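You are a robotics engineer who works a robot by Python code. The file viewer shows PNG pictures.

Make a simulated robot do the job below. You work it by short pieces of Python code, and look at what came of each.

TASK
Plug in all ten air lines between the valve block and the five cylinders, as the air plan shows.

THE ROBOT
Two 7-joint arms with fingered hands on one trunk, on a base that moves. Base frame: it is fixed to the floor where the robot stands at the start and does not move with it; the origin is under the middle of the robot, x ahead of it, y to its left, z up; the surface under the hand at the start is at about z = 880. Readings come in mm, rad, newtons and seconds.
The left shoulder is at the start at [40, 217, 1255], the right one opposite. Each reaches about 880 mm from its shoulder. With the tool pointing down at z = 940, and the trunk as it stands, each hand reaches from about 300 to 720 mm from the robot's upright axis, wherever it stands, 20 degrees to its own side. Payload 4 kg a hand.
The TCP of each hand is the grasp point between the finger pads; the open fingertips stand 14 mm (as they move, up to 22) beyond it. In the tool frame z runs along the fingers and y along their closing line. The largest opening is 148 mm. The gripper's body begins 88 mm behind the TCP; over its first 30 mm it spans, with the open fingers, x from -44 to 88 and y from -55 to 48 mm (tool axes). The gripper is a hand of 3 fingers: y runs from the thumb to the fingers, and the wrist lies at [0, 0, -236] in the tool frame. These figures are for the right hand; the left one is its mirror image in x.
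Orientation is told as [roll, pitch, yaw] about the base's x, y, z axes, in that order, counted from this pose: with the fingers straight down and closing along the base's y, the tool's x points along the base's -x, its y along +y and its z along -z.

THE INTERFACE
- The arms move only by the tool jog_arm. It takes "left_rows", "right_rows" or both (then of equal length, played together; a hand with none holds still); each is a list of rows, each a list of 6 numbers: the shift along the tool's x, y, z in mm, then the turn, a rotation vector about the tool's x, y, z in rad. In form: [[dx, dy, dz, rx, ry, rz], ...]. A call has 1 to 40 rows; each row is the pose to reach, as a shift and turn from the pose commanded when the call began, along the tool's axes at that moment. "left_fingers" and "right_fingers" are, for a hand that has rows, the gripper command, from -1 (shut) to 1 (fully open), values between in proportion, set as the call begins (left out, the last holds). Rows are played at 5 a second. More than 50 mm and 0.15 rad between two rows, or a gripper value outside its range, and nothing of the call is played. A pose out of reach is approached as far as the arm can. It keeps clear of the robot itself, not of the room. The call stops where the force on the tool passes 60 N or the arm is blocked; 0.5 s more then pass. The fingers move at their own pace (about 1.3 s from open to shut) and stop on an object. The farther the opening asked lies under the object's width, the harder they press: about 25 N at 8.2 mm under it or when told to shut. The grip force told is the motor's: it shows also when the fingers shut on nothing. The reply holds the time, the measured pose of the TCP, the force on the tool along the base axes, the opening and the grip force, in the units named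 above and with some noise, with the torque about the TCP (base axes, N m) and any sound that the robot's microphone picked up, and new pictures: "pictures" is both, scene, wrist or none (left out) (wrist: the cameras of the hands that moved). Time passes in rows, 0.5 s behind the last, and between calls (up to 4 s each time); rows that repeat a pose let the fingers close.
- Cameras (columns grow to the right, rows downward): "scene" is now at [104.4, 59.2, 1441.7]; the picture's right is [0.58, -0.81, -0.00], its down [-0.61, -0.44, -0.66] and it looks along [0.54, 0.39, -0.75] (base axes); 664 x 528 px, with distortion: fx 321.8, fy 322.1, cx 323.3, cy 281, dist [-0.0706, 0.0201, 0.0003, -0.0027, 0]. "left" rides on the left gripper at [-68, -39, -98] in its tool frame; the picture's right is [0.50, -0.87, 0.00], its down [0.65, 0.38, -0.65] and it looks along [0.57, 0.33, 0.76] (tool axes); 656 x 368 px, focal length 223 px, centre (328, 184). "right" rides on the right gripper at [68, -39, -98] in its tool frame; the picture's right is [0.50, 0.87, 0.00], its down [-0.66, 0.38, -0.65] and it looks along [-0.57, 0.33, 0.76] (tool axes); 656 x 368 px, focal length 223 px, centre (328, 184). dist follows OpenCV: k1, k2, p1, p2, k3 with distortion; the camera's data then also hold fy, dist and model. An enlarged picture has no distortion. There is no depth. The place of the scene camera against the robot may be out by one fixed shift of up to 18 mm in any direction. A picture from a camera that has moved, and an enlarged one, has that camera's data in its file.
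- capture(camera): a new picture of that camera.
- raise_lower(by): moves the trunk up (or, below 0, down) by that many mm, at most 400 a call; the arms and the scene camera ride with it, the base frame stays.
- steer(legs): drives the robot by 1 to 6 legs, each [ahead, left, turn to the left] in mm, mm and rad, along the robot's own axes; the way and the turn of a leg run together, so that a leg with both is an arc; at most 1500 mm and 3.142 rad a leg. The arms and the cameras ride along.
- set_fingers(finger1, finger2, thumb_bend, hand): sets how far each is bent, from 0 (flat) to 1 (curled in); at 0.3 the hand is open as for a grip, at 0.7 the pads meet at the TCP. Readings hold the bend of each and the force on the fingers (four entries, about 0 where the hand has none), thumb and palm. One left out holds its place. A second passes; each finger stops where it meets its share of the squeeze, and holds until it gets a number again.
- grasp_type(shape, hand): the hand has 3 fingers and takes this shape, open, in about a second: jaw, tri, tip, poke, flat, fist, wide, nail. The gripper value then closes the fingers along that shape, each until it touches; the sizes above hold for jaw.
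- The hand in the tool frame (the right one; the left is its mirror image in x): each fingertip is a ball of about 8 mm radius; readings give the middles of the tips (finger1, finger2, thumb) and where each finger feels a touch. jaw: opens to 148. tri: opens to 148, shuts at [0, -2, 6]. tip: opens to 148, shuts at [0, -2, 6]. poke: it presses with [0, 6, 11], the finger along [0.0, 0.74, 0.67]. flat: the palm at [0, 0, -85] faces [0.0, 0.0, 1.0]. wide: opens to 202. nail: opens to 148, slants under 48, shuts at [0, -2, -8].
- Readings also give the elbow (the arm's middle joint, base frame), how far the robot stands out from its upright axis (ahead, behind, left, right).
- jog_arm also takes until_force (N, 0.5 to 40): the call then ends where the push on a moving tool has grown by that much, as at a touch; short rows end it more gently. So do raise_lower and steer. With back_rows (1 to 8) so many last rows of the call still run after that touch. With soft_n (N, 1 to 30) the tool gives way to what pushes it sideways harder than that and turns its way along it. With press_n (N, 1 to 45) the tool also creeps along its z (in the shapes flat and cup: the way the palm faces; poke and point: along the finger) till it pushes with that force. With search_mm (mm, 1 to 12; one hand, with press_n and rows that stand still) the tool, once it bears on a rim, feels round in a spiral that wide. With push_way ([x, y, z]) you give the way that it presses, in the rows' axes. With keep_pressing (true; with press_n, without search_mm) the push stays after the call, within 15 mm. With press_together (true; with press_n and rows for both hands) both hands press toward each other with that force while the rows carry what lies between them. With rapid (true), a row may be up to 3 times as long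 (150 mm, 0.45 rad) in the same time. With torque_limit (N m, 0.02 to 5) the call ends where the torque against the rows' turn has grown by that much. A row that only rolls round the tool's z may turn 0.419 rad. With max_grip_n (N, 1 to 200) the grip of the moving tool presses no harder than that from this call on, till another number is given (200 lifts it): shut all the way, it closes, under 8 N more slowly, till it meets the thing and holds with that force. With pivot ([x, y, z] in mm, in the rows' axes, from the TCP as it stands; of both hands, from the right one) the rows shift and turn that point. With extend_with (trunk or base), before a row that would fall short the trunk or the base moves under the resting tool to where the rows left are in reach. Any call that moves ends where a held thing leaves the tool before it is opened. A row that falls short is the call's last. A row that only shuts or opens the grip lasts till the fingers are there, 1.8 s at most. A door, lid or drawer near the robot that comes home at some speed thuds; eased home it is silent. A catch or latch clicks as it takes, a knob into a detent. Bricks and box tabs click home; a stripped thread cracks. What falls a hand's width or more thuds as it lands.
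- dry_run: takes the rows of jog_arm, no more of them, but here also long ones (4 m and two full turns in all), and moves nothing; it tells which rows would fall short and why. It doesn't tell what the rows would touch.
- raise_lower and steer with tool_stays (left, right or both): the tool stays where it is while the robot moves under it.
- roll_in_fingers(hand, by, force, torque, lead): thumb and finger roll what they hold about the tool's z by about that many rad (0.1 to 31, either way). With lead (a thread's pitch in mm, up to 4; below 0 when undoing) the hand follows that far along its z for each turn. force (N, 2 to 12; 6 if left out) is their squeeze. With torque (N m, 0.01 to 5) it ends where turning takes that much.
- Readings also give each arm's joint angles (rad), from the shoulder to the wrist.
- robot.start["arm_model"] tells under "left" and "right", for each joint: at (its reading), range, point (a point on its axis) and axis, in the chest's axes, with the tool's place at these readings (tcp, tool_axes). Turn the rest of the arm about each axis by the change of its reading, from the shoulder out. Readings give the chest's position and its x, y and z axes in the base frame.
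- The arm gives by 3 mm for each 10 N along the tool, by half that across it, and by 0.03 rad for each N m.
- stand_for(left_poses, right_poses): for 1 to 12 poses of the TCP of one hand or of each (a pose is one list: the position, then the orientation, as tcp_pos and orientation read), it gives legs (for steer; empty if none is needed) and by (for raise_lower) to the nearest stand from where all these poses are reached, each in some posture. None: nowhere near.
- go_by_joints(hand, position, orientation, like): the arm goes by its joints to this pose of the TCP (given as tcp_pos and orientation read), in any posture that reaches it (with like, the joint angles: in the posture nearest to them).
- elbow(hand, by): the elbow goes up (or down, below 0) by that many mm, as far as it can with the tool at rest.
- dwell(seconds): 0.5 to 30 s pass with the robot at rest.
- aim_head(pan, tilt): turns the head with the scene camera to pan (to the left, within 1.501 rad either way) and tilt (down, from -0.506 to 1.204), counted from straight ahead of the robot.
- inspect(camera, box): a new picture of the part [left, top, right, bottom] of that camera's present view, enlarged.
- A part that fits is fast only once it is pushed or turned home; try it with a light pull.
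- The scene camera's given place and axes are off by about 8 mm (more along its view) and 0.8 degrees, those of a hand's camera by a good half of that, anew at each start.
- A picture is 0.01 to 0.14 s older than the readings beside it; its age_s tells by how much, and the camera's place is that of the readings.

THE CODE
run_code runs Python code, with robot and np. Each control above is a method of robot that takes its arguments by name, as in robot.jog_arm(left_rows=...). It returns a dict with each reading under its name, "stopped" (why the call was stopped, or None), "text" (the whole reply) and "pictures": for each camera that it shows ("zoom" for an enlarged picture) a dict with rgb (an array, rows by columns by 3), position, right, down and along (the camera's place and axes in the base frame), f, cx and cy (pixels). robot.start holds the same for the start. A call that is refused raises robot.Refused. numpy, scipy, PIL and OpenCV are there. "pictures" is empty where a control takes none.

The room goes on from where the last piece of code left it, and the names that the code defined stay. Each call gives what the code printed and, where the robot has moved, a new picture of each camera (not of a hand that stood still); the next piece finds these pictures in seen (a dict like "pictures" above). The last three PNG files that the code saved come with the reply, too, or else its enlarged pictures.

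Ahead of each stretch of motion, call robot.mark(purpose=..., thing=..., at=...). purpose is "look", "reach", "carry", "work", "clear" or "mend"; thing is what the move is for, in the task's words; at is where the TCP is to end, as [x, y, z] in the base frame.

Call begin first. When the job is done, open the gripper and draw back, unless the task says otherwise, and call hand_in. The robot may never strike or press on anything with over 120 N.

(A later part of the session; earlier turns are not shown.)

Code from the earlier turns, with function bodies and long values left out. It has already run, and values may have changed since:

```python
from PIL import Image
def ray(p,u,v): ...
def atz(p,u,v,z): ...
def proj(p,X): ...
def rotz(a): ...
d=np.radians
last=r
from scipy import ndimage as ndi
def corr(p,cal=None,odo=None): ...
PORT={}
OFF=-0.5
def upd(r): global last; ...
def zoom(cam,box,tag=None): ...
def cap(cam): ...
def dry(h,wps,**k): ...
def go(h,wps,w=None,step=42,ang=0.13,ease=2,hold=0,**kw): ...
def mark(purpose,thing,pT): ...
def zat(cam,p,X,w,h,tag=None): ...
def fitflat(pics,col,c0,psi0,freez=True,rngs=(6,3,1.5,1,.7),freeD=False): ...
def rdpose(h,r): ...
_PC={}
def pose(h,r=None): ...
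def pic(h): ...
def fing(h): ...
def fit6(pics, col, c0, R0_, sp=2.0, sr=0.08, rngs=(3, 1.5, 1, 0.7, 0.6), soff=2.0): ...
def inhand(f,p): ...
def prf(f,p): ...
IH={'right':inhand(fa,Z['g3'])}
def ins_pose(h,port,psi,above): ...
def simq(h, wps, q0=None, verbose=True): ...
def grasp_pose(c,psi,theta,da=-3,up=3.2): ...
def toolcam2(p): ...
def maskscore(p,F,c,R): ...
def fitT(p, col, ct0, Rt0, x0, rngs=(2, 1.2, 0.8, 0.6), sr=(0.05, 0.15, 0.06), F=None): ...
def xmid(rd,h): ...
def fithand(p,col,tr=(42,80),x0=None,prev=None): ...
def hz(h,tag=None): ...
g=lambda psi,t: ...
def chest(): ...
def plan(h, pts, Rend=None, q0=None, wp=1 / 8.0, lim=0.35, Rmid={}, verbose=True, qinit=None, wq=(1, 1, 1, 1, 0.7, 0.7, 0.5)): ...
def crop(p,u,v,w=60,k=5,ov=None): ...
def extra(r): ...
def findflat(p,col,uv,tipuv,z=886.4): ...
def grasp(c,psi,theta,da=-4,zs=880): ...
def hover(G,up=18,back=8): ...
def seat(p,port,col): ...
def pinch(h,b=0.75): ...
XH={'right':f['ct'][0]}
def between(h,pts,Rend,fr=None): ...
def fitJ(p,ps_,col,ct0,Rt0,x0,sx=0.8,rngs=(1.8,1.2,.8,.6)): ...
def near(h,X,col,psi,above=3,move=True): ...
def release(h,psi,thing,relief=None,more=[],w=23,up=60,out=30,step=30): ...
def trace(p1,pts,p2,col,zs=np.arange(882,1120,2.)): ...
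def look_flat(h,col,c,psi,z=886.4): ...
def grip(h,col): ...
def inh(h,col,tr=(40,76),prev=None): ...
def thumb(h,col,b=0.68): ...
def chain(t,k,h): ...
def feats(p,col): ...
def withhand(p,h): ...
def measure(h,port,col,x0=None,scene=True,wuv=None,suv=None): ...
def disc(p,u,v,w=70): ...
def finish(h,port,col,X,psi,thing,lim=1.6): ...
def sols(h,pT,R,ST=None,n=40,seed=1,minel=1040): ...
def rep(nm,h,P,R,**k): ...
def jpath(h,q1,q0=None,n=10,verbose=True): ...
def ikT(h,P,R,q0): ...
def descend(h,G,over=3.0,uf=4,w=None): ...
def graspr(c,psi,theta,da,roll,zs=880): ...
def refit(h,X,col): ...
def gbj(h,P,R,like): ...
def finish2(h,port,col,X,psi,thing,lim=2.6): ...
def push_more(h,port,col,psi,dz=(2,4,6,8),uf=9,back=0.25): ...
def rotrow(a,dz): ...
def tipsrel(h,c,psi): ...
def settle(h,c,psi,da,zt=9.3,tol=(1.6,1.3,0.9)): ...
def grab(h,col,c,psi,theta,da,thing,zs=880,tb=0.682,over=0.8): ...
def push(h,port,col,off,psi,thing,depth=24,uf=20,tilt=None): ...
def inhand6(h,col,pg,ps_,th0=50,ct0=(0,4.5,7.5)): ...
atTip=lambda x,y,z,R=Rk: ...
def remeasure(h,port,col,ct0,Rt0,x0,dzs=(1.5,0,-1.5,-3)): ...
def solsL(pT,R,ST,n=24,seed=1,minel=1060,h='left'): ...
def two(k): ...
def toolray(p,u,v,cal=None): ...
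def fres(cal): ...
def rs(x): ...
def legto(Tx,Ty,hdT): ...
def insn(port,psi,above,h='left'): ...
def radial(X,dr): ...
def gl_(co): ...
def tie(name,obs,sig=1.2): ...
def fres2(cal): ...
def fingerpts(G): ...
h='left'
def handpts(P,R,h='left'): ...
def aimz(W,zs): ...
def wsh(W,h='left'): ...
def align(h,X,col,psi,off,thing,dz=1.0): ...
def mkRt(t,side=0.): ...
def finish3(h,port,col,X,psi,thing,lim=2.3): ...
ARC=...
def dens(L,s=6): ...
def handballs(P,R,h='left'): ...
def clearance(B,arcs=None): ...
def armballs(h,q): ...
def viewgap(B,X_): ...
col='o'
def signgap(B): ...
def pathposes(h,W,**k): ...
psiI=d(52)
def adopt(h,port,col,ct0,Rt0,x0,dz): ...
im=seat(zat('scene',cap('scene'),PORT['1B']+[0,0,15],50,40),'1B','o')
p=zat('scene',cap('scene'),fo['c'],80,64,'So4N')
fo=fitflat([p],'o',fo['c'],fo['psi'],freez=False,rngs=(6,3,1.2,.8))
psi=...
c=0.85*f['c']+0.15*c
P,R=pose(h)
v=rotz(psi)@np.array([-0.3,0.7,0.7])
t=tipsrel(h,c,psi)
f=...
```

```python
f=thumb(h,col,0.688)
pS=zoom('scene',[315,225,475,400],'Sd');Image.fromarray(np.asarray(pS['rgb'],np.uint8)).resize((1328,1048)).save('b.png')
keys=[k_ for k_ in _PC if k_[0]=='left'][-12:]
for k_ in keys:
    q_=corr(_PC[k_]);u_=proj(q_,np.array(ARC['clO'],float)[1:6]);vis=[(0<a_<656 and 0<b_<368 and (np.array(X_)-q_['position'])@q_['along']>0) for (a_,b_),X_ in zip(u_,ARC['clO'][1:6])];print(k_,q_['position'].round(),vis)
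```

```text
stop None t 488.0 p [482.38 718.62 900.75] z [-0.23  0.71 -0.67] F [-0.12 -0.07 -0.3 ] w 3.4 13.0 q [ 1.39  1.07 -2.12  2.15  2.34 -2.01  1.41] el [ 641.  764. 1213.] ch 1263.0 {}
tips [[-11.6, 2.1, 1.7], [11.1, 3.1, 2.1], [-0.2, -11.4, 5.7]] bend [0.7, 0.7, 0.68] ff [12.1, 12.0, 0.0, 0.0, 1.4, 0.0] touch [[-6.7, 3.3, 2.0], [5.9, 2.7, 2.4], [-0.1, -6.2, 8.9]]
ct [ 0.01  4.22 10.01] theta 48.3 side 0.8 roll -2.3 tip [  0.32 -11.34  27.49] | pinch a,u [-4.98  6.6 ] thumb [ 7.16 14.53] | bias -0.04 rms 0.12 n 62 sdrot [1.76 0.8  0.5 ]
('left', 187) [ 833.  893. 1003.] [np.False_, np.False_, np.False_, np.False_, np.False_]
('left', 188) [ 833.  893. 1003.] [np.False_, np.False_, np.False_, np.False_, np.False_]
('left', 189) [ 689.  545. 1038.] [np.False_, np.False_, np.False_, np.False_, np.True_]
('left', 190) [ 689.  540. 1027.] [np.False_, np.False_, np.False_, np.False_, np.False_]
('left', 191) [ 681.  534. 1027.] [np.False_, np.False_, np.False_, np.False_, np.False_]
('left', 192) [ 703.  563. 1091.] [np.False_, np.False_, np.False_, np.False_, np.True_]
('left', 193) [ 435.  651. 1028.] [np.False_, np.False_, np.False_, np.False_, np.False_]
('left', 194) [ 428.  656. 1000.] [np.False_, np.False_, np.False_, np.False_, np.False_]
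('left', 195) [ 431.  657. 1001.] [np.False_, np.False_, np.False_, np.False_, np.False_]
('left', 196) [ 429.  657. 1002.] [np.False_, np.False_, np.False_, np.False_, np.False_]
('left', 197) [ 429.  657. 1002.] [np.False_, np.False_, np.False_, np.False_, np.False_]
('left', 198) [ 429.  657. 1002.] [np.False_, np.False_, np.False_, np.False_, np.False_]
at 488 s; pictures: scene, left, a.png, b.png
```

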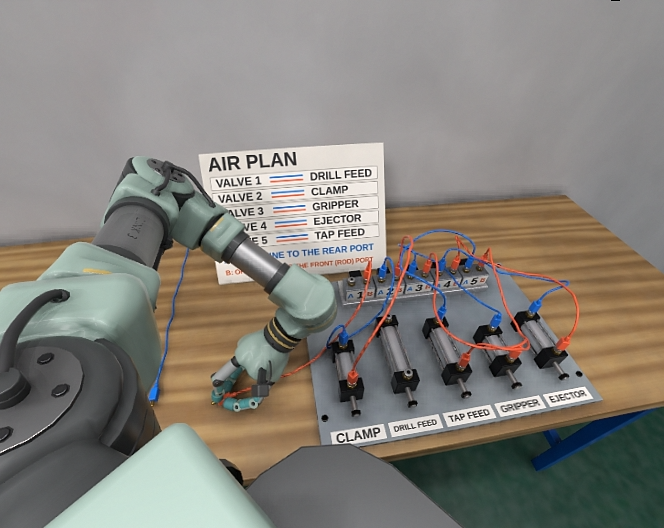

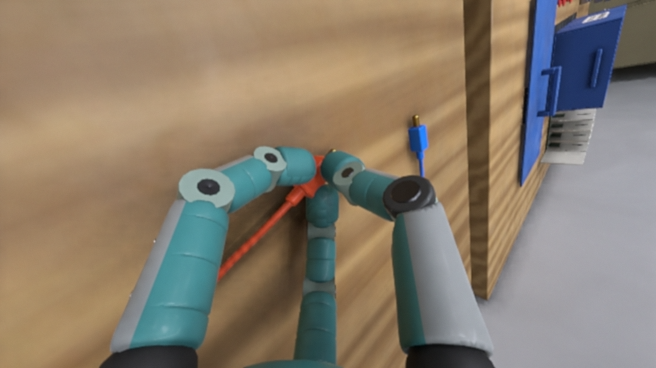

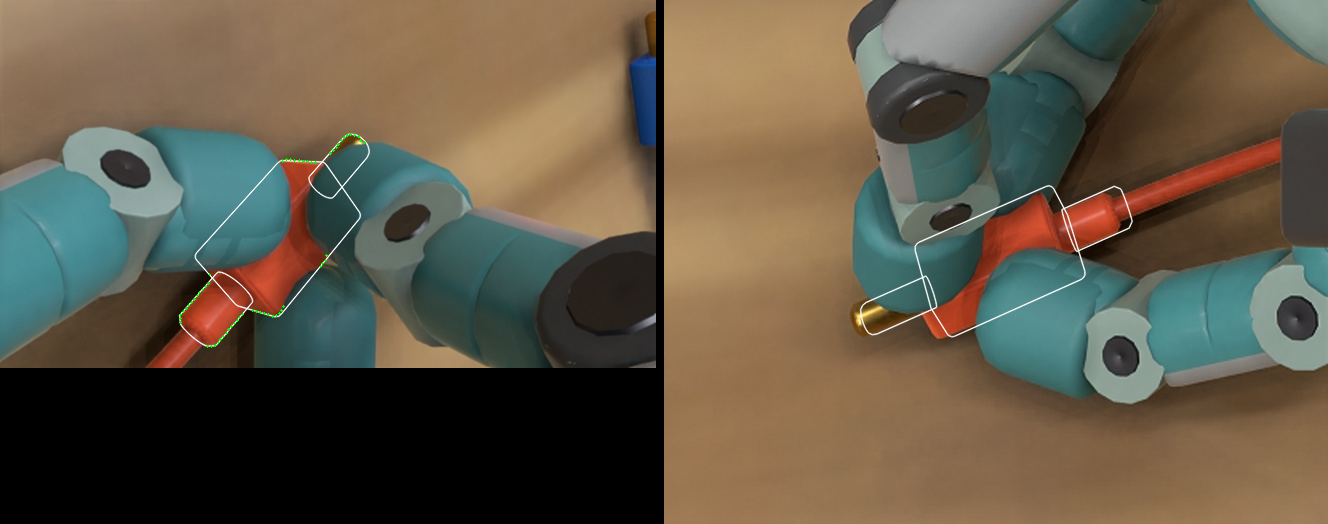

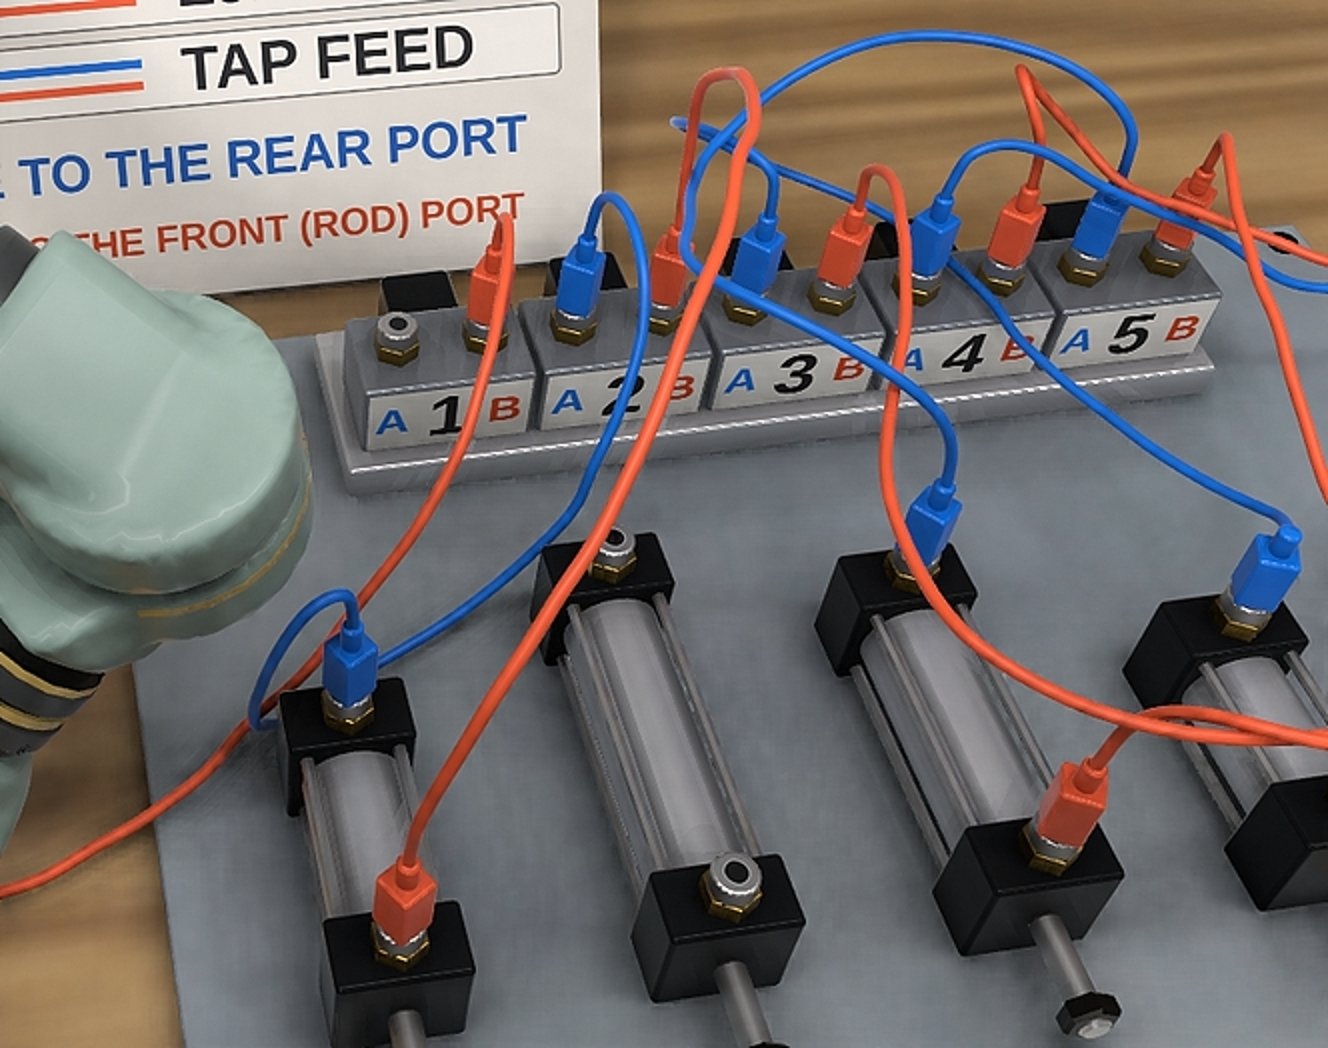

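```python
oa=[(x_/2,y_/2) for x_,y_ in[(445,775),(490,708),(540,628),(590,548),(635,465),(675,370),(705,285),(735,200)]]
for k_ in(189,192): trace(pS,oa,_PC[('left',k_)],'o',np.arange(1000,1200,2.));print()
```

```text
(222.5, 387.5) []
(245.0, 354.0) []
(270.0, 314.0) []
(295.0, 274.0) []
(317.5, 232.5) [array([ 552.,  406., 1010.])]
(337.5, 185.0) [array([ 580.,  386., 1019.]), array([ 572.,  390., 1028.])]
(352.5, 142.5) [array([ 596.,  374., 1039.])]
(367.5, 100.0) [array([ 671.,  330., 1002.]), array([ 559.,  391., 1110.])]

(222.5, 387.5) []
(245.0, 354.0) []
(270.0, 314.0) []
(295.0, 274.0) []
(317.5, 232.5) [array([ 552.,  406., 1010.])]
(337.5, 185.0) [array([ 578.,  387., 1022.]), array([ 564.,  394., 1038.]), array([ 547.,  403., 1057.])]
(352.5, 142.5) [array([ 597.,  373., 1038.])]
(367.5, 100.0) [array([ 559.,  391., 1110.])]
at 488 s; pictures: none, as the robot has not moved
```

```python
def widthdepth(pS,uvs,col,D=4.2):
    out=[]
    for uv in uvs:
        X0=atz(corr(pS),*uv,1050);p=zat('scene',cap('scene'),X0,40,32);q_=corr(p);u0=proj(q_,X0)[0]+OFF
        b_=feats(p,col)[1]>0;lab,n_=ndi.label(b_);dt=ndi.distance_transform_edt(b_)
        yy,xx=np.mgrid[:b_.shape[0],:b_.shape[1]];m_=np.hypot(xx-u0[0],yy-u0[1])<45;k_=np.unravel_index(np.argmax(dt*m_),dt.shape)
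        sel=(lab==lab[k_])&(np.hypot(xx-k_[1],yy-k_[0])<70);pts_=np.stack([xx[sel],yy[sel]],1).astype(float);mu=pts_.mean(0);w_,V=np.linalg.eigh(np.cov((pts_-mu).T));nrm=V[:,0];tg=V[:,1]
        im=np.asarray(p['rgb']).astype(float);ws=[]
        for s_ in np.linspace(-25,25,7):
            tt=np.arange(-45,45.1,.25);P_=mu+s_*tg+tt[:,None]*nrm;v_=ndi.map_coordinates(im[...,0]-im[...,2] if col=='o' else im[...,2]-im[...,0],[P_[:,1],P_[:,0]],order=1)
            pk=np.percentile(v_[np.abs(tt)<20],70);bg=min(v_[:20].mean(),v_[-20:].mean());ws.append((v_>bg+0.42*(pk-bg)).sum()*.25)
        wpx=np.median(ws);o_,dd=ray(q_,*(mu-OFF));ca=dd@q_['along'];rad=np.array([mu[0]-q_['cx'],mu[1]-q_['cy']]);rad/=np.linalg.norm(rad)+1e-9;k2=np.sqrt(1+(nrm@rad)**2*(1/ca**2-1))
        dep=D*q_['f']*k2/wpx;X_=o_+dd*dep/ca;out.append(X_);print(uv,round(wpx,1),X_.round())
    return out
A_=widthdepth(pS,[(212,408)]+oa[:6]+[(367.5,100)],'o')
```

```text
(212, 408) 36.0 [470. 488. 973.]
(222.5, 387.5) 37.0 [471. 481. 994.]
(245.0, 354.0) 37.8 [ 477.  470. 1016.]
(270.0, 314.0) 37.5 [ 492.  453. 1028.]
(295.0, 274.0) 38.0 [ 498.  442. 1045.]
(317.5, 232.5) 37.2 [ 520.  423. 1054.]
(337.5, 185.0) 47.2 [ 465.  446. 1149.]
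(367.5, 100) 33.8 [ 604.  367. 1064.]
at 488 s; pictures: 1310_zoom.png, 1312_zoom.png, 1314_zoom.png
```

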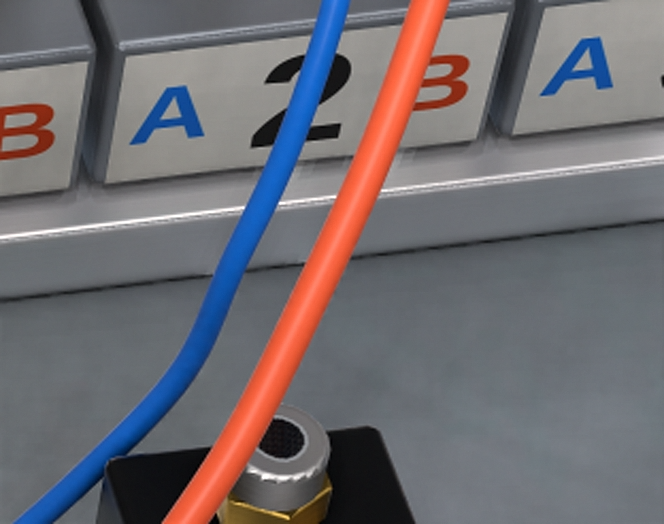

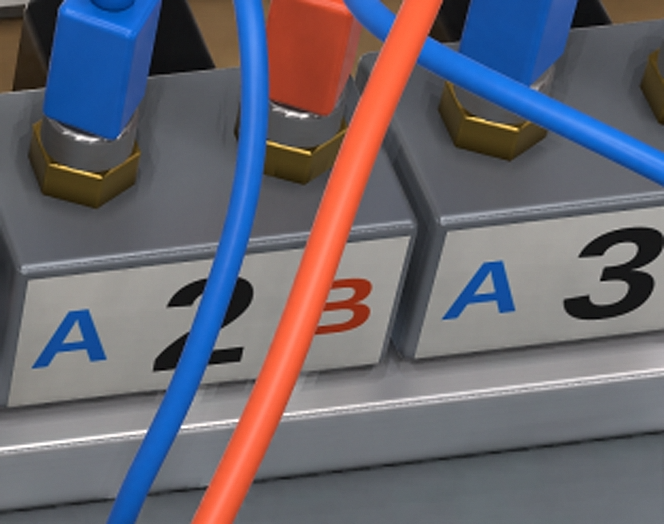

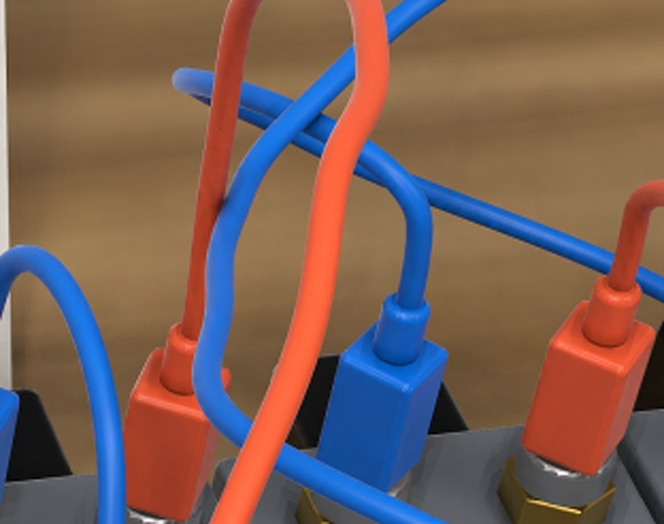

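```python
ARC['clO']=[(451,498,975),(449,496,1011),(450,489,1030),(455,479,1050),(472,458,1072),(495,436,1088),(525,413,1103),(559,391,1110),(597,372,1108),(645,355,1082),(669,353,1053),(678,348,1010)]
IH[h]=(np.array([-0.55,3.9,9.1]),mkRt(49.5,0.8));XH[h]=-0.55
for ps__ in(-35,-28,-20): print(ps__,[{k_:v_ for k_,v_ in clearance(handballs(*ins_pose(h,'drF',d(ps__),a_))).items() if v_[0]<25} for a_ in(17,-10)])
psiI=d(-28);E=ins_pose(h,'drF',psiI,17);print(E[0],E[1][:,2])
P,R=pose(h)
pts=[P+[5,-8,40],np.array([535,640,1040.]),np.array([545,520,1125.]),np.array([480,430,1135.]),np.array([432,392,1075.]),E[0]+[-18,0,22],E[0]]
def yawpath(pts,ps_,ts_): return [(p_,g(a_,b_)) for p_,a_,b_ in zip(pts,ps_,ts_)]
W=yawpath(pts[:-2],[106,80,35,-5,-24],[46,28,0,-25,-38])+[(pts[-2],E[1]),E]
dry(h,W);simq(h,W);wsh(W)
for x_ in pathposes(h,W): print(x_[0].round(),min((v_,k_) for k_,v_ in clearance(handballs(*x_)).items()),round(np.linalg.norm(x_[0]-[678,414,990])))
```

```text
-35 [{'clO': (11, 'body'), 'grO': (-9, 'th'), 'taB': (11, 'cam')}, {'clO': (22, 'neck'), 'clB': (19, 'cam'), 'grO': (-22, 'body'), 'taB': (3, 'body')}]
-28 [{'clO': (0, 'body'), 'grO': (2, 'th'), 'taB': (17, 'body')}, {'clO': (6, 'neck'), 'grO': (-19, 'body'), 'taB': (0, 'body')}]
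-20 [{'clO': (-12, 'body'), 'grO': (11, 'body'), 'taB': (16, 'body')}, {'clO': (-12, 'neck'), 'grO': (-12, 'body'), 'taB': (-2, 'body')}]
[457.05 393.7  989.57] [-0.57  0.31 -0.76]
26 left hand would fall short: row 23 (row 23: joint 5 at its end (1 is at the shoulder); short by 27.0 mm and 0.105 rad; another posture of the arm reaches the last pose; with extend_with the robot looks for a place from which the rows are in reach)
left fingertips at the last pose, as now bent (base frame): [[343.0, 509.0, 990.0], [338.0, 487.0, 989.0], [348.0, 496.0, 977.0]]
True [ 1.43  1.07 -2.13  2.17  2.37 -2.03  1.42] [ 641.  764. 1221.]
True [ 1.52  1.09 -2.14  2.22  2.44 -2.08  1.45] [ 643.  767. 1239.]
True [ 1.63  1.1  -2.12  2.3   2.48 -2.15  1.44] [ 643.  771. 1260.]
True [ 1.72  1.11 -2.09  2.33  2.53 -2.21  1.4 ] [ 643.  772. 1278.]
True [ 1.79  1.11 -2.05  2.35  2.56 -2.26  1.33] [ 642.  774. 1292.]
True [ 1.84  1.11 -2.    2.37  2.57 -2.29  1.26] [ 641.  775. 1303.]
True [ 1.87  1.11 -1.93  2.38  2.59 -2.3   1.16] [ 640.  776. 1309.]
True [ 1.88  1.11 -1.86  2.37  2.61 -2.3   1.04] [ 639.  777. 1314.]
True [ 1.89  1.12 -1.78  2.35  2.63 -2.3   0.91] [ 638.  778. 1316.]
True [ 1.88  1.12 -1.7   2.32  2.64 -2.29  0.78] [ 638.  778. 1317.]
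True [ 1.86  1.12 -1.62  2.29  2.63 -2.27  0.63] [ 639.  778. 1315.]
True [ 1.82  1.12 -1.54  2.26  2.62 -2.24  0.49] [ 639.  777. 1311.]
True [ 1.77  1.12 -1.46  2.23  2.6  -2.21  0.33] [ 640.  776. 1305.]
True [ 1.72  1.1  -1.4   2.17  2.6  -2.18  0.18] [ 642.  770. 1298.]
True [ 1.68  1.07 -1.36  2.11  2.63 -2.17  0.04] [ 643.  758. 1293.]
True [ 1.64  1.04 -1.32  2.06  2.67 -2.15 -0.08] [ 645.  744. 1287.]
True [ 1.61  0.99 -1.29  2.01  2.71 -2.15 -0.19] [ 646.  728. 1282.]
True [ 1.58  0.95 -1.26  1.96  2.75 -2.14 -0.29] [ 646.  711. 1275.]
True [ 1.55  0.9  -1.24  1.91  2.79 -2.15 -0.39] [ 644.  693. 1268.]
True [ 1.52  0.84 -1.23  1.85  2.84 -2.17 -0.47] [ 642.  671. 1261.]
False [ 1.49  0.76 -1.25  1.78  2.86 -2.18 -0.56] [ 636.  642. 1250.]
False [ 1.44  0.68 -1.28  1.71  2.86 -2.17 -0.67] [ 628.  616. 1233.]
False [ 1.39  0.64 -1.33  1.64  2.86 -2.19 -0.81] [ 621.  602. 1216.]
True [ 1.31  0.61 -1.34  1.58  2.84 -2.21 -0.89] [ 615.  598. 1190.]
True [ 1.27  0.6  -1.34  1.51  2.81 -2.24 -0.95] [ 611.  597. 1175.]
True [ 1.25  0.6  -1.34  1.47  2.8  -2.26 -0.98] [ 610.  598. 1171.]
[487. 711. 941.] [-0.2   0.69 -0.69] wr-sh 344.0
[ 535.  640. 1040.] [ 0.08  0.46 -0.88] wr-sh 301.0
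[ 545.  520. 1125.] [ 0.  0. -1.] wr-sh 345.0
[ 480.  430. 1135.] [-0.42  0.04 -0.91] wr-sh 431.0
[ 432.  392. 1075.] [-0.56  0.25 -0.79] wr-sh 481.0
[ 439.  394. 1012.] [-0.57  0.31 -0.76] wr-sh 502.0
[457. 394. 990.] [-0.57  0.31 -0.76] wr-sh 516.0
[484. 716. 914.] ((49, 'neck'), 'p3') 367
[487. 710. 941.] ((68, 'neck'), 'p3') 356
[498. 697. 971.] ((83, 'neck'), 'clO') 337
[512. 681. 996.] ((94, 'body'), 'p3') 314
[ 525.  662. 1018.] ((101, 'body'), 'clO') 293
[ 534.  644. 1036.] ((105, 'body'), 'clO') 275
[ 537.  627. 1052.] ((107, 'fR'), 'p3') 263
[ 539.  610. 1068.] ((103, 'fR'), 'p3') 253
[ 541.  593. 1084.] ((101, 'fR'), 'p3') 244
[ 543.  575. 1097.] ((103, 'fR'), 'p3') 236
[ 544.  558. 1109.] ((96, 'fR'), 'clO') 230
[ 545.  541. 1118.] ((87, 'fR'), 'clO') 224
[ 545.  525. 1124.] ((76, 'fR'), 'clO') 219
[ 544.  510. 1127.] ((64, 'fR'), 'clO') 214
[ 538.  495. 1129.] ((52, 'fR'), 'clO') 213
[ 528.  480. 1131.] ((42, 'fR'), 'clO') 216
[ 516.  466. 1133.] ((33, 'fR'), 'clO') 222
[ 503.  452. 1134.] ((28, 'th'), 'clO') 230
[ 489.  439. 1135.] ((23, 'th'), 'clO') 240
[ 475.  425. 1134.] ((25, 'th'), 'clO') 249
[ 456.  410. 1121.] ((23, 'th'), 'clO') 258
[ 438.  396. 1097.] ((34, 'th'), 'clO') 263
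[ 432.  392. 1066.] ((-1, 'cam'), 'clO') 258
[ 437.  394. 1024.] ((-8, 'brk'), 'clO') 245
[447. 394. 999.] ((0, 'th'), 'grO') 232
[457. 394. 990.] ((0, 'body'), 'clO') 222
at 488 s; pictures: scene
```

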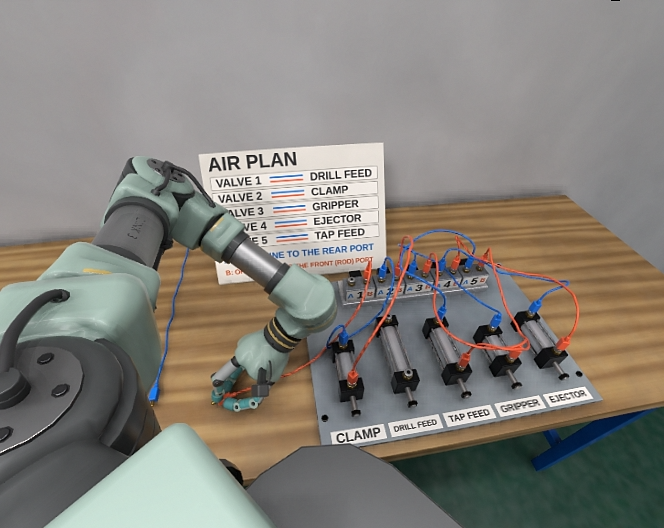

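```python
psiI=d(-25);E=ins_pose(h,'drF',psiI,17);print(E[0],E[1][:,2])
pts=[P+[5,-8,40],np.array([535,640,1040.]),np.array([545,520,1125.]),np.array([475,420,1135.]),np.array([422,378,1070.]),E[0]+[-22,-3,22],E[0]]
W=yawpath(pts[:-1],[106,78,30,-12,-26,-26],[46,28,3,-14,-24,-35])+[E]
dry(h,W);simq(h,W)
for x_ in pathposes(h,W)[-10:]: print(x_[0].round(),sorted((v_,k_) for k_,v_ in clearance(handballs(*x_)).items())[:2])
```

```text
[457.29 394.11 989.57] [-0.58  0.28 -0.76]
26 every row is in reach
left fingertips at the last pose, as now bent (base frame): [[343.0, 509.0, 990.0], [339.0, 487.0, 989.0], [348.0, 496.0, 977.0]]
True [ 1.43  1.07 -2.13  2.17  2.37 -2.03  1.42] [ 641.  764. 1221.]
True [ 1.52  1.09 -2.14  2.22  2.44 -2.08  1.45] [ 643.  767. 1239.]
True [ 1.62  1.1  -2.12  2.29  2.48 -2.15  1.44] [ 643.  770. 1258.]
True [ 1.71  1.1  -2.1   2.33  2.52 -2.21  1.4 ] [ 643.  771. 1276.]
True [ 1.78  1.11 -2.06  2.36  2.55 -2.26  1.34] [ 642.  772. 1290.]
True [ 1.83  1.11 -2.01  2.38  2.56 -2.29  1.27] [ 641.  773. 1300.]
True [ 1.86  1.11 -1.95  2.39  2.58 -2.31  1.19] [ 640.  773. 1307.]
True [ 1.88  1.1  -1.89  2.39  2.6  -2.32  1.07] [ 640.  773. 1313.]
True [ 1.89  1.1  -1.82  2.37  2.62 -2.32  0.95] [ 639.  773. 1317.]
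True [ 1.88  1.1  -1.74  2.35  2.64 -2.32  0.82] [ 639.  773. 1318.]
True [ 1.87  1.1  -1.67  2.33  2.64 -2.31  0.69] [ 639.  772. 1318.]
True [ 1.84  1.1  -1.59  2.3   2.64 -2.3   0.55] [ 639.  771. 1316.]
True [ 1.8   1.1  -1.51  2.27  2.63 -2.28  0.4 ] [ 640.  768. 1311.]
True [ 1.75  1.09 -1.43  2.23  2.61 -2.25  0.25] [ 642.  765. 1303.]
True [ 1.71  1.05 -1.39  2.17  2.62 -2.25  0.12] [ 643.  752. 1299.]
True [ 1.68  1.01 -1.35  2.13  2.65 -2.24  0.  ] [ 645.  736. 1295.]
True [ 1.65  0.96 -1.32  2.08  2.67 -2.24 -0.1 ] [ 645.  718. 1291.]
True [ 1.63  0.91 -1.29  2.04  2.7  -2.24 -0.19] [ 644.  698. 1286.]
True [ 1.6   0.85 -1.26  2.    2.73 -2.25 -0.28] [ 642.  676. 1281.]
True [ 1.58  0.79 -1.24  1.96  2.75 -2.26 -0.36] [ 639.  653. 1275.]
True [ 1.52  0.7  -1.23  1.89  2.76 -2.26 -0.44] [ 631.  621. 1260.]
True [ 1.44  0.61 -1.21  1.84  2.73 -2.25 -0.51] [ 620.  594. 1232.]
True [ 1.33  0.58 -1.2   1.77  2.71 -2.27 -0.61] [ 612.  587. 1199.]
True [ 1.22  0.6  -1.18  1.68  2.73 -2.29 -0.73] [ 610.  601. 1165.]
True [ 1.17  0.6  -1.18  1.57  2.77 -2.32 -0.8 ] [ 607.  605. 1152.]
True [ 1.17  0.6  -1.19  1.49  2.8  -2.35 -0.84] [ 606.  606. 1149.]
[ 522.  471. 1132.] [((35, 'fR'), 'clO'), ((115, 'th'), 'p3')]
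[ 508.  455. 1134.] [((27, 'fR'), 'clO'), ((121, 'th'), 'p3')]
[ 493.  439. 1135.] [((22, 'th'), 'clO'), ((119, 'fR'), 'grO')]
[ 477.  422. 1135.] [((28, 'th'), 'clO'), ((111, 'th'), 'grO')]
[ 453.  401. 1122.] [((39, 'th'), 'clO'), ((92, 'th'), 'grO')]
[ 430.  384. 1093.] [((49, 'cam'), 'clO'), ((68, 'th'), 'grO')]
[ 423.  379. 1057.] [((5, 'cam'), 'clO'), ((36, 'th'), 'grO')]
[ 432.  390. 1019.] [((-9, 'brk'), 'clO'), ((2, 'th'), 'grO')]
[446. 393. 998.] [((-1, 'body'), 'clO'), ((4, 'th'), 'grO')]
[457. 394. 990.] [((-4, 'body'), 'clO'), ((7, 'th'), 'grO')]
at 488 s; pictures: scene
```

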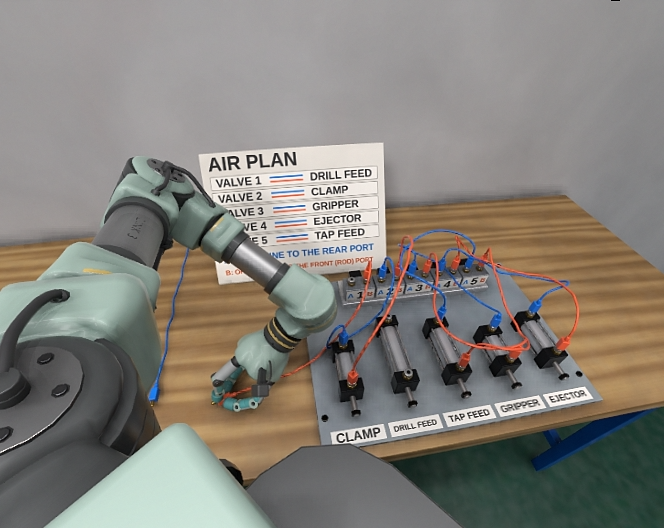

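```python
Wall=W
mark('carry','last orange air line to the drill feed front port',E[0]);go(h,Wall[:4]);fing(h)
pS=zoom('scene',[290,170,500,400],'Sd');Image.fromarray(np.asarray(pS['rgb'],np.uint8)).resize((1328,1048)).save('a.png')
```

```text
stop None t 492.7 p [ 477.29  418.49 1134.44] z [-0.24  0.05 -0.97] F [-0.42 -0.41  0.6 ] w 3.0 12.8 q [ 1.58  0.78 -1.24  1.96  2.76 -2.25 -0.37] el [ 637.  653. 1275.] ch 1263.1 {}
tips [[-11.6, 2.1, 1.7], [11.4, 3.9, 1.8], [0.2, -9.6, 5.6]] bend [0.7, 0.7, 0.68] ff [11.9, 12.0, 0.1, 0.0, 1.4, 0.0] touch [[-6.7, 2.8, 2.1], [6.8, 3.7, 2.2], [0.2, -5.2, 10.3]]
at 493 s; pictures: scene, left, a.png
```

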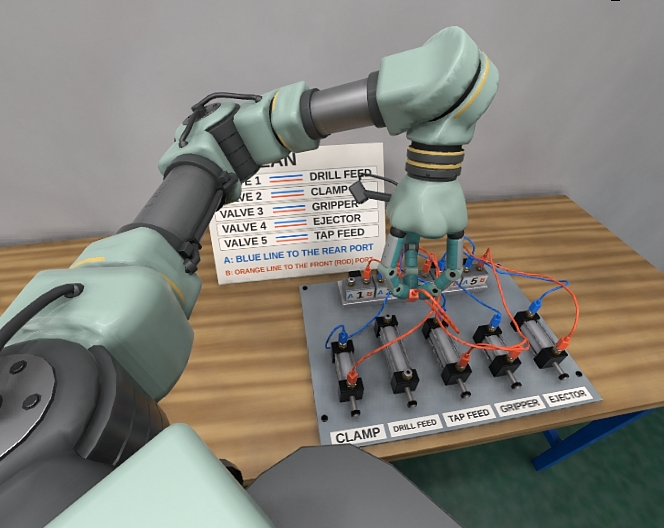

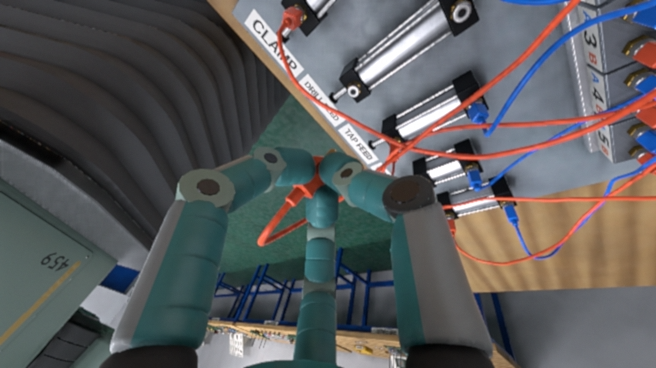

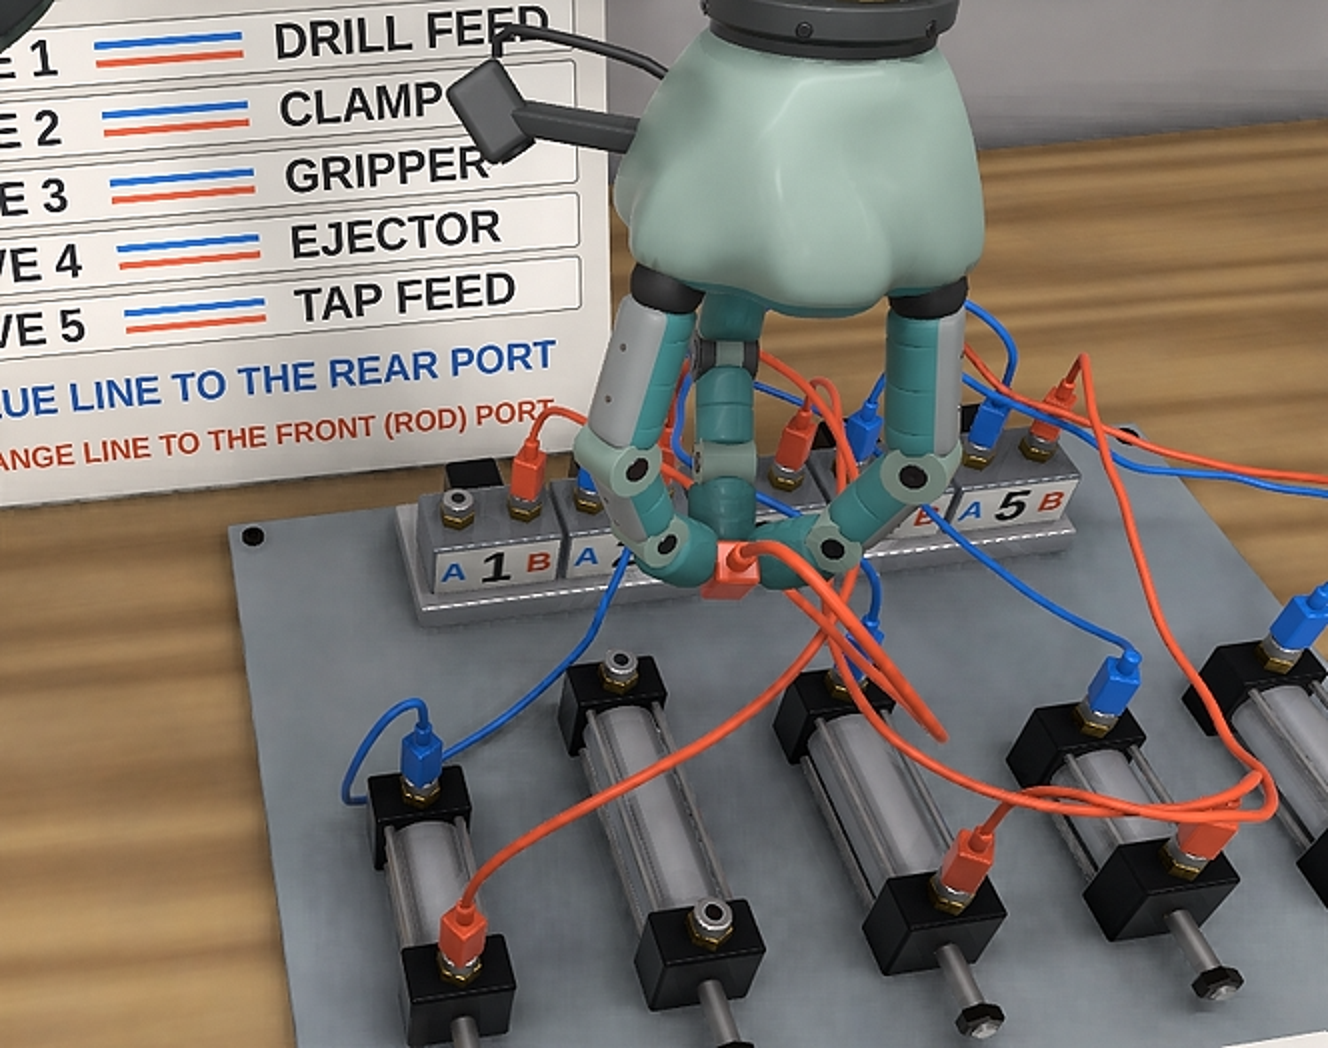

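```python
pL=zoom('left',[240,0,656,260],'Ld');Image.fromarray(np.asarray(pL['rgb'],np.uint8)).resize((1312,736)).save('a.png')
sc_=1328/1300
zs=np.arange(900,1200,1.)
print('clO');trace(pS,[(x_*sc_/2,y_*1048/1048/2) for x_,y_ in[(478,880),(520,843),(600,803),(690,753),(770,695),(815,645),(850,575)]],pL,'o',zs)
print('mine');trace(pS,[(x_*sc_/2,y_/2) for x_,y_ in[(800,565),(860,635),(915,700),(942,738),(890,690),(810,612)]],pL,'o',zs)
print(pS['rgb'].shape)
```

```text
clO
(244.1476923076923, 440.0) [array([461., 487., 974.]), array([458., 488., 980.]), array([449., 491., 996.])]
(265.59999999999997, 421.5) [array([ 449.,  478., 1018.])]
(306.46153846153845, 401.5) [array([ 451.,  450., 1032.])]
(352.4307692307692, 376.5) [array([ 465.,  413., 1034.])]
(393.2923076923077, 347.5) [array([ 482.,  377., 1036.]), array([ 446.,  404., 1090.])]
(416.2769230769231, 322.5) [array([ 502.,  350., 1034.]), array([ 427.,  410., 1140.])]
(434.15384615384613, 287.5) [array([569., 294., 987.]), array([ 523.,  330., 1046.])]
mine
(408.6153846153846, 282.5) [array([ 545.,  338., 1029.]), array([ 515.,  359., 1066.]), array([ 497.,  372., 1088.]), array([ 469.,  392., 1123.]), array([ 444.,  410., 1154.])]
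(439.26153846153846, 317.5) [array([546., 297., 976.]), array([ 507.,  329., 1030.]), array([ 483.,  350., 1064.]), array([ 431.,  393., 1136.]), array([ 424.,  399., 1146.])]
(467.3538461538461, 350.0) [array([547., 253., 918.]), array([499., 299., 992.]), array([ 469.,  328., 1039.])]
(481.14461538461535, 369.0) [array([493., 284., 972.]), array([ 462.,  316., 1024.])]
(454.58461538461535, 345.0) [array([538., 277., 943.]), array([ 497.,  314., 1005.]), array([ 474.,  335., 1040.]), array([ 440.,  366., 1092.]), array([ 412.,  392., 1135.])]
(413.7230769230769, 306.0) [array([ 528.,  338., 1020.]), array([ 495.,  363., 1064.]), array([ 429.,  413., 1152.])]
(524, 664, 3)
at 493 s; pictures: a.png
```

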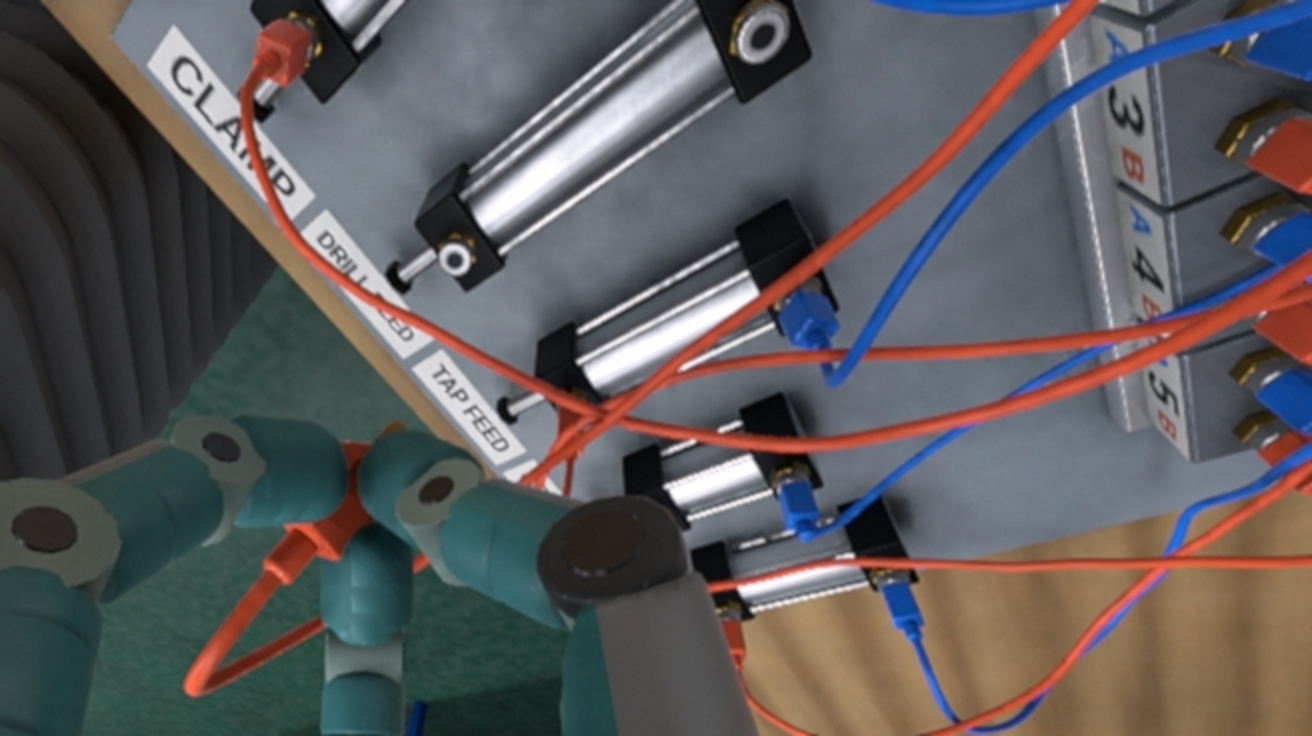

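```python
psiI=d(-12);E=ins_pose(h,'drF',psiI,17);print(E[0],E[1][:,2])
W=yawpath([np.array([432,400,1115.]),np.array([410,392,1055.]),E[0]+[-30,-1,16]],[-13,-14,-13],[-18,-27,-37])+[E]
r=dry(h,W,step=32);simq(h,W)
if 'every row' in r['text']:
    mark('carry','last orange air line to the drill feed front port',E[0]);go(h,W,step=32,hold=1);fing(h)
    X=measure(h,'drF',col,x0=-0.55)
```

```text
[458.06 395.97 989.57] [-0.63  0.15 -0.76]
9 every row is in reach
left fingertips at the last pose, as now bent (base frame): [[339.0, 512.0, 990.0], [339.0, 489.0, 990.0], [346.0, 500.0, 979.0]]
True [ 1.56  0.76 -1.23  1.95  2.75 -2.24 -0.37] [ 636.  643. 1272.]
True [ 1.54  0.72 -1.22  1.96  2.72 -2.2  -0.36] [ 633.  627. 1264.]
True [ 1.45  0.67 -1.2   1.95  2.68 -2.15 -0.38] [ 628.  613. 1238.]
True [ 1.34  0.66 -1.17  1.92  2.62 -2.12 -0.44] [ 623.  611. 1204.]
True [ 1.22  0.66 -1.14  1.85  2.6  -2.1  -0.54] [ 618.  621. 1170.]
True [ 1.12  0.68 -1.11  1.74  2.63 -2.12 -0.67] [ 614.  634. 1145.]
True [ 1.1   0.68 -1.1   1.64  2.66 -2.15 -0.74] [ 613.  638. 1140.]
True [ 1.1   0.69 -1.11  1.59  2.68 -2.17 -0.77] [ 613.  639. 1140.]
stop None t 495.3 p [458.13 396.44 988.75] z [-0.63  0.14 -0.76] F [-0.51 -0.38 -0.6 ] w 3.0 12.4 q [ 1.1   0.7  -1.1   1.62  2.68 -2.17 -0.76] el [ 614.  642. 1138.] ch 1261.0 {}
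tips [[-11.6, 2.1, 1.7], [11.4, 3.9, 1.8], [0.2, -9.6, 5.6]] bend [0.7, 0.7, 0.68] ff [11.8, 11.9, 0.1, 0.1, 1.3, 0.0] touch [[-6.5, 3.1, 2.5], [6.1, 4.4, 2.2], [-0.2, -5.6, 9.9]]
ct [-0.55  6.21 10.52] theta 57.2 side 0.7 roll 7.0 tip [-0.27 -6.48 30.18] | pinch a,u [-5.63  7.46] thumb [ 4.44 15.92] | bias -0.11 rms 0.16 n 31 sdrot [4.04 0.77 0.63]
wrist hole [ 1.17 -1.32  0.  ] scene hole [-0.02  0.01  0.  ] tri [ 0.5  -0.95 -0.72] [0.7, 0.7]
joint ct [-0.28  5.83 10.16] tip [-0.57 -8.01 29.02] n 30 44 rms 0.14
port [ 0.54 -1.56 -0.47] tip-port [-4.12  3.14 17.13] axis [-0.06  0.04 -1.  ]
at 495 s; pictures: scene, left, a.png
```

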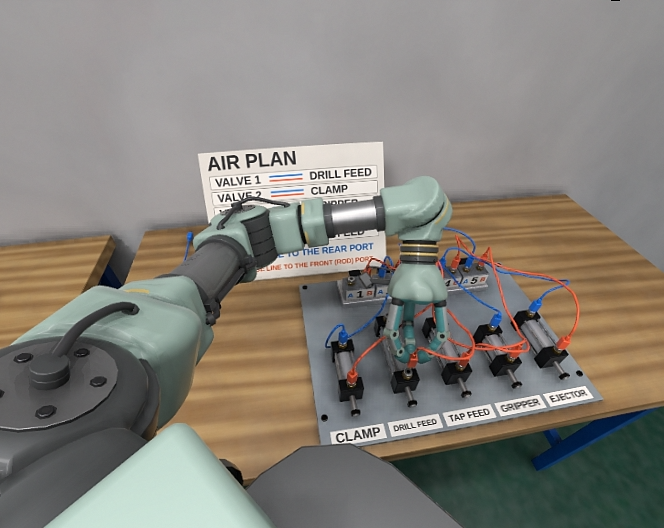

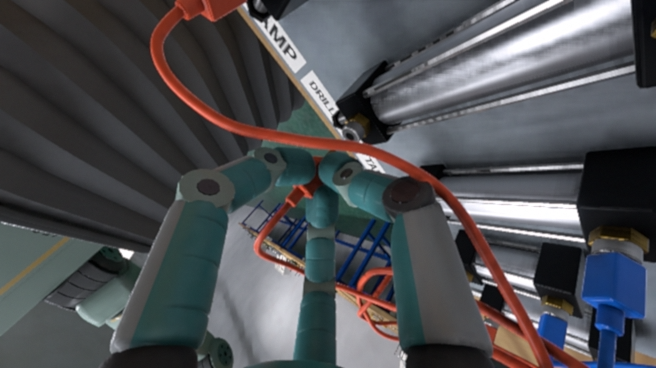

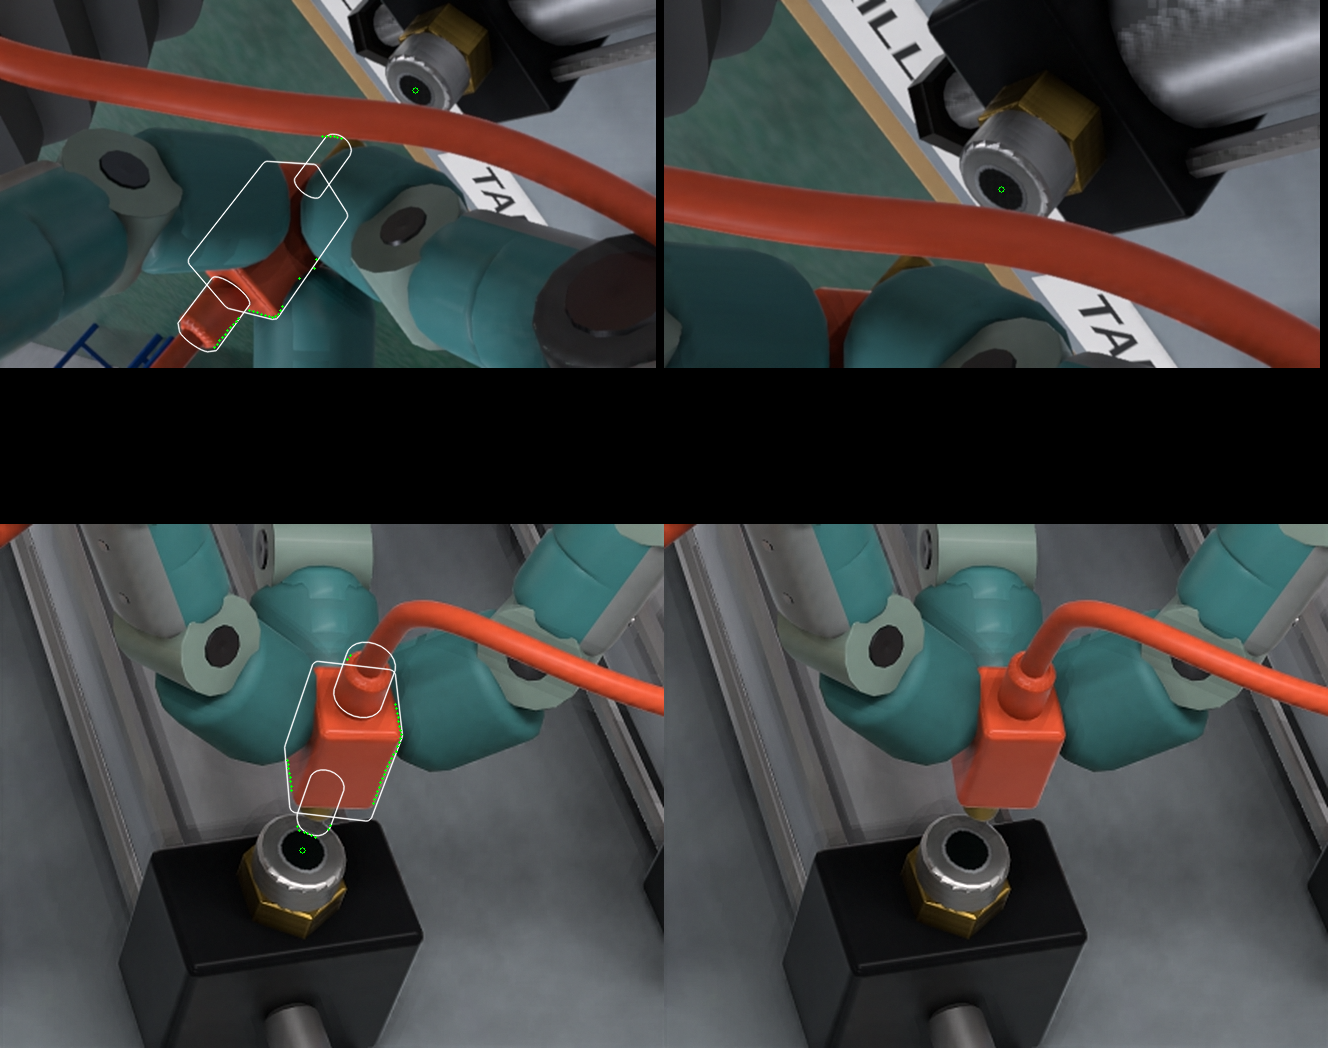

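```python
X=adopt(h,'drF',col,[-0.4,4.6,9.6],mkRt(50,0.8),-0.4,-0.3)
```

```text
joint ct [-0.14  4.5   9.54] tip [  0.07 -10.78  27.27] n 33 58 rms 0.09
dz -0.3 port [ 0.77 -1.47 -0.3 ] tip-port [-1.3   1.76 16.5 ] axis [ 0.01  0.   -1.  ]
theta 49.24894550621562
at 495 s; pictures: a.png
```

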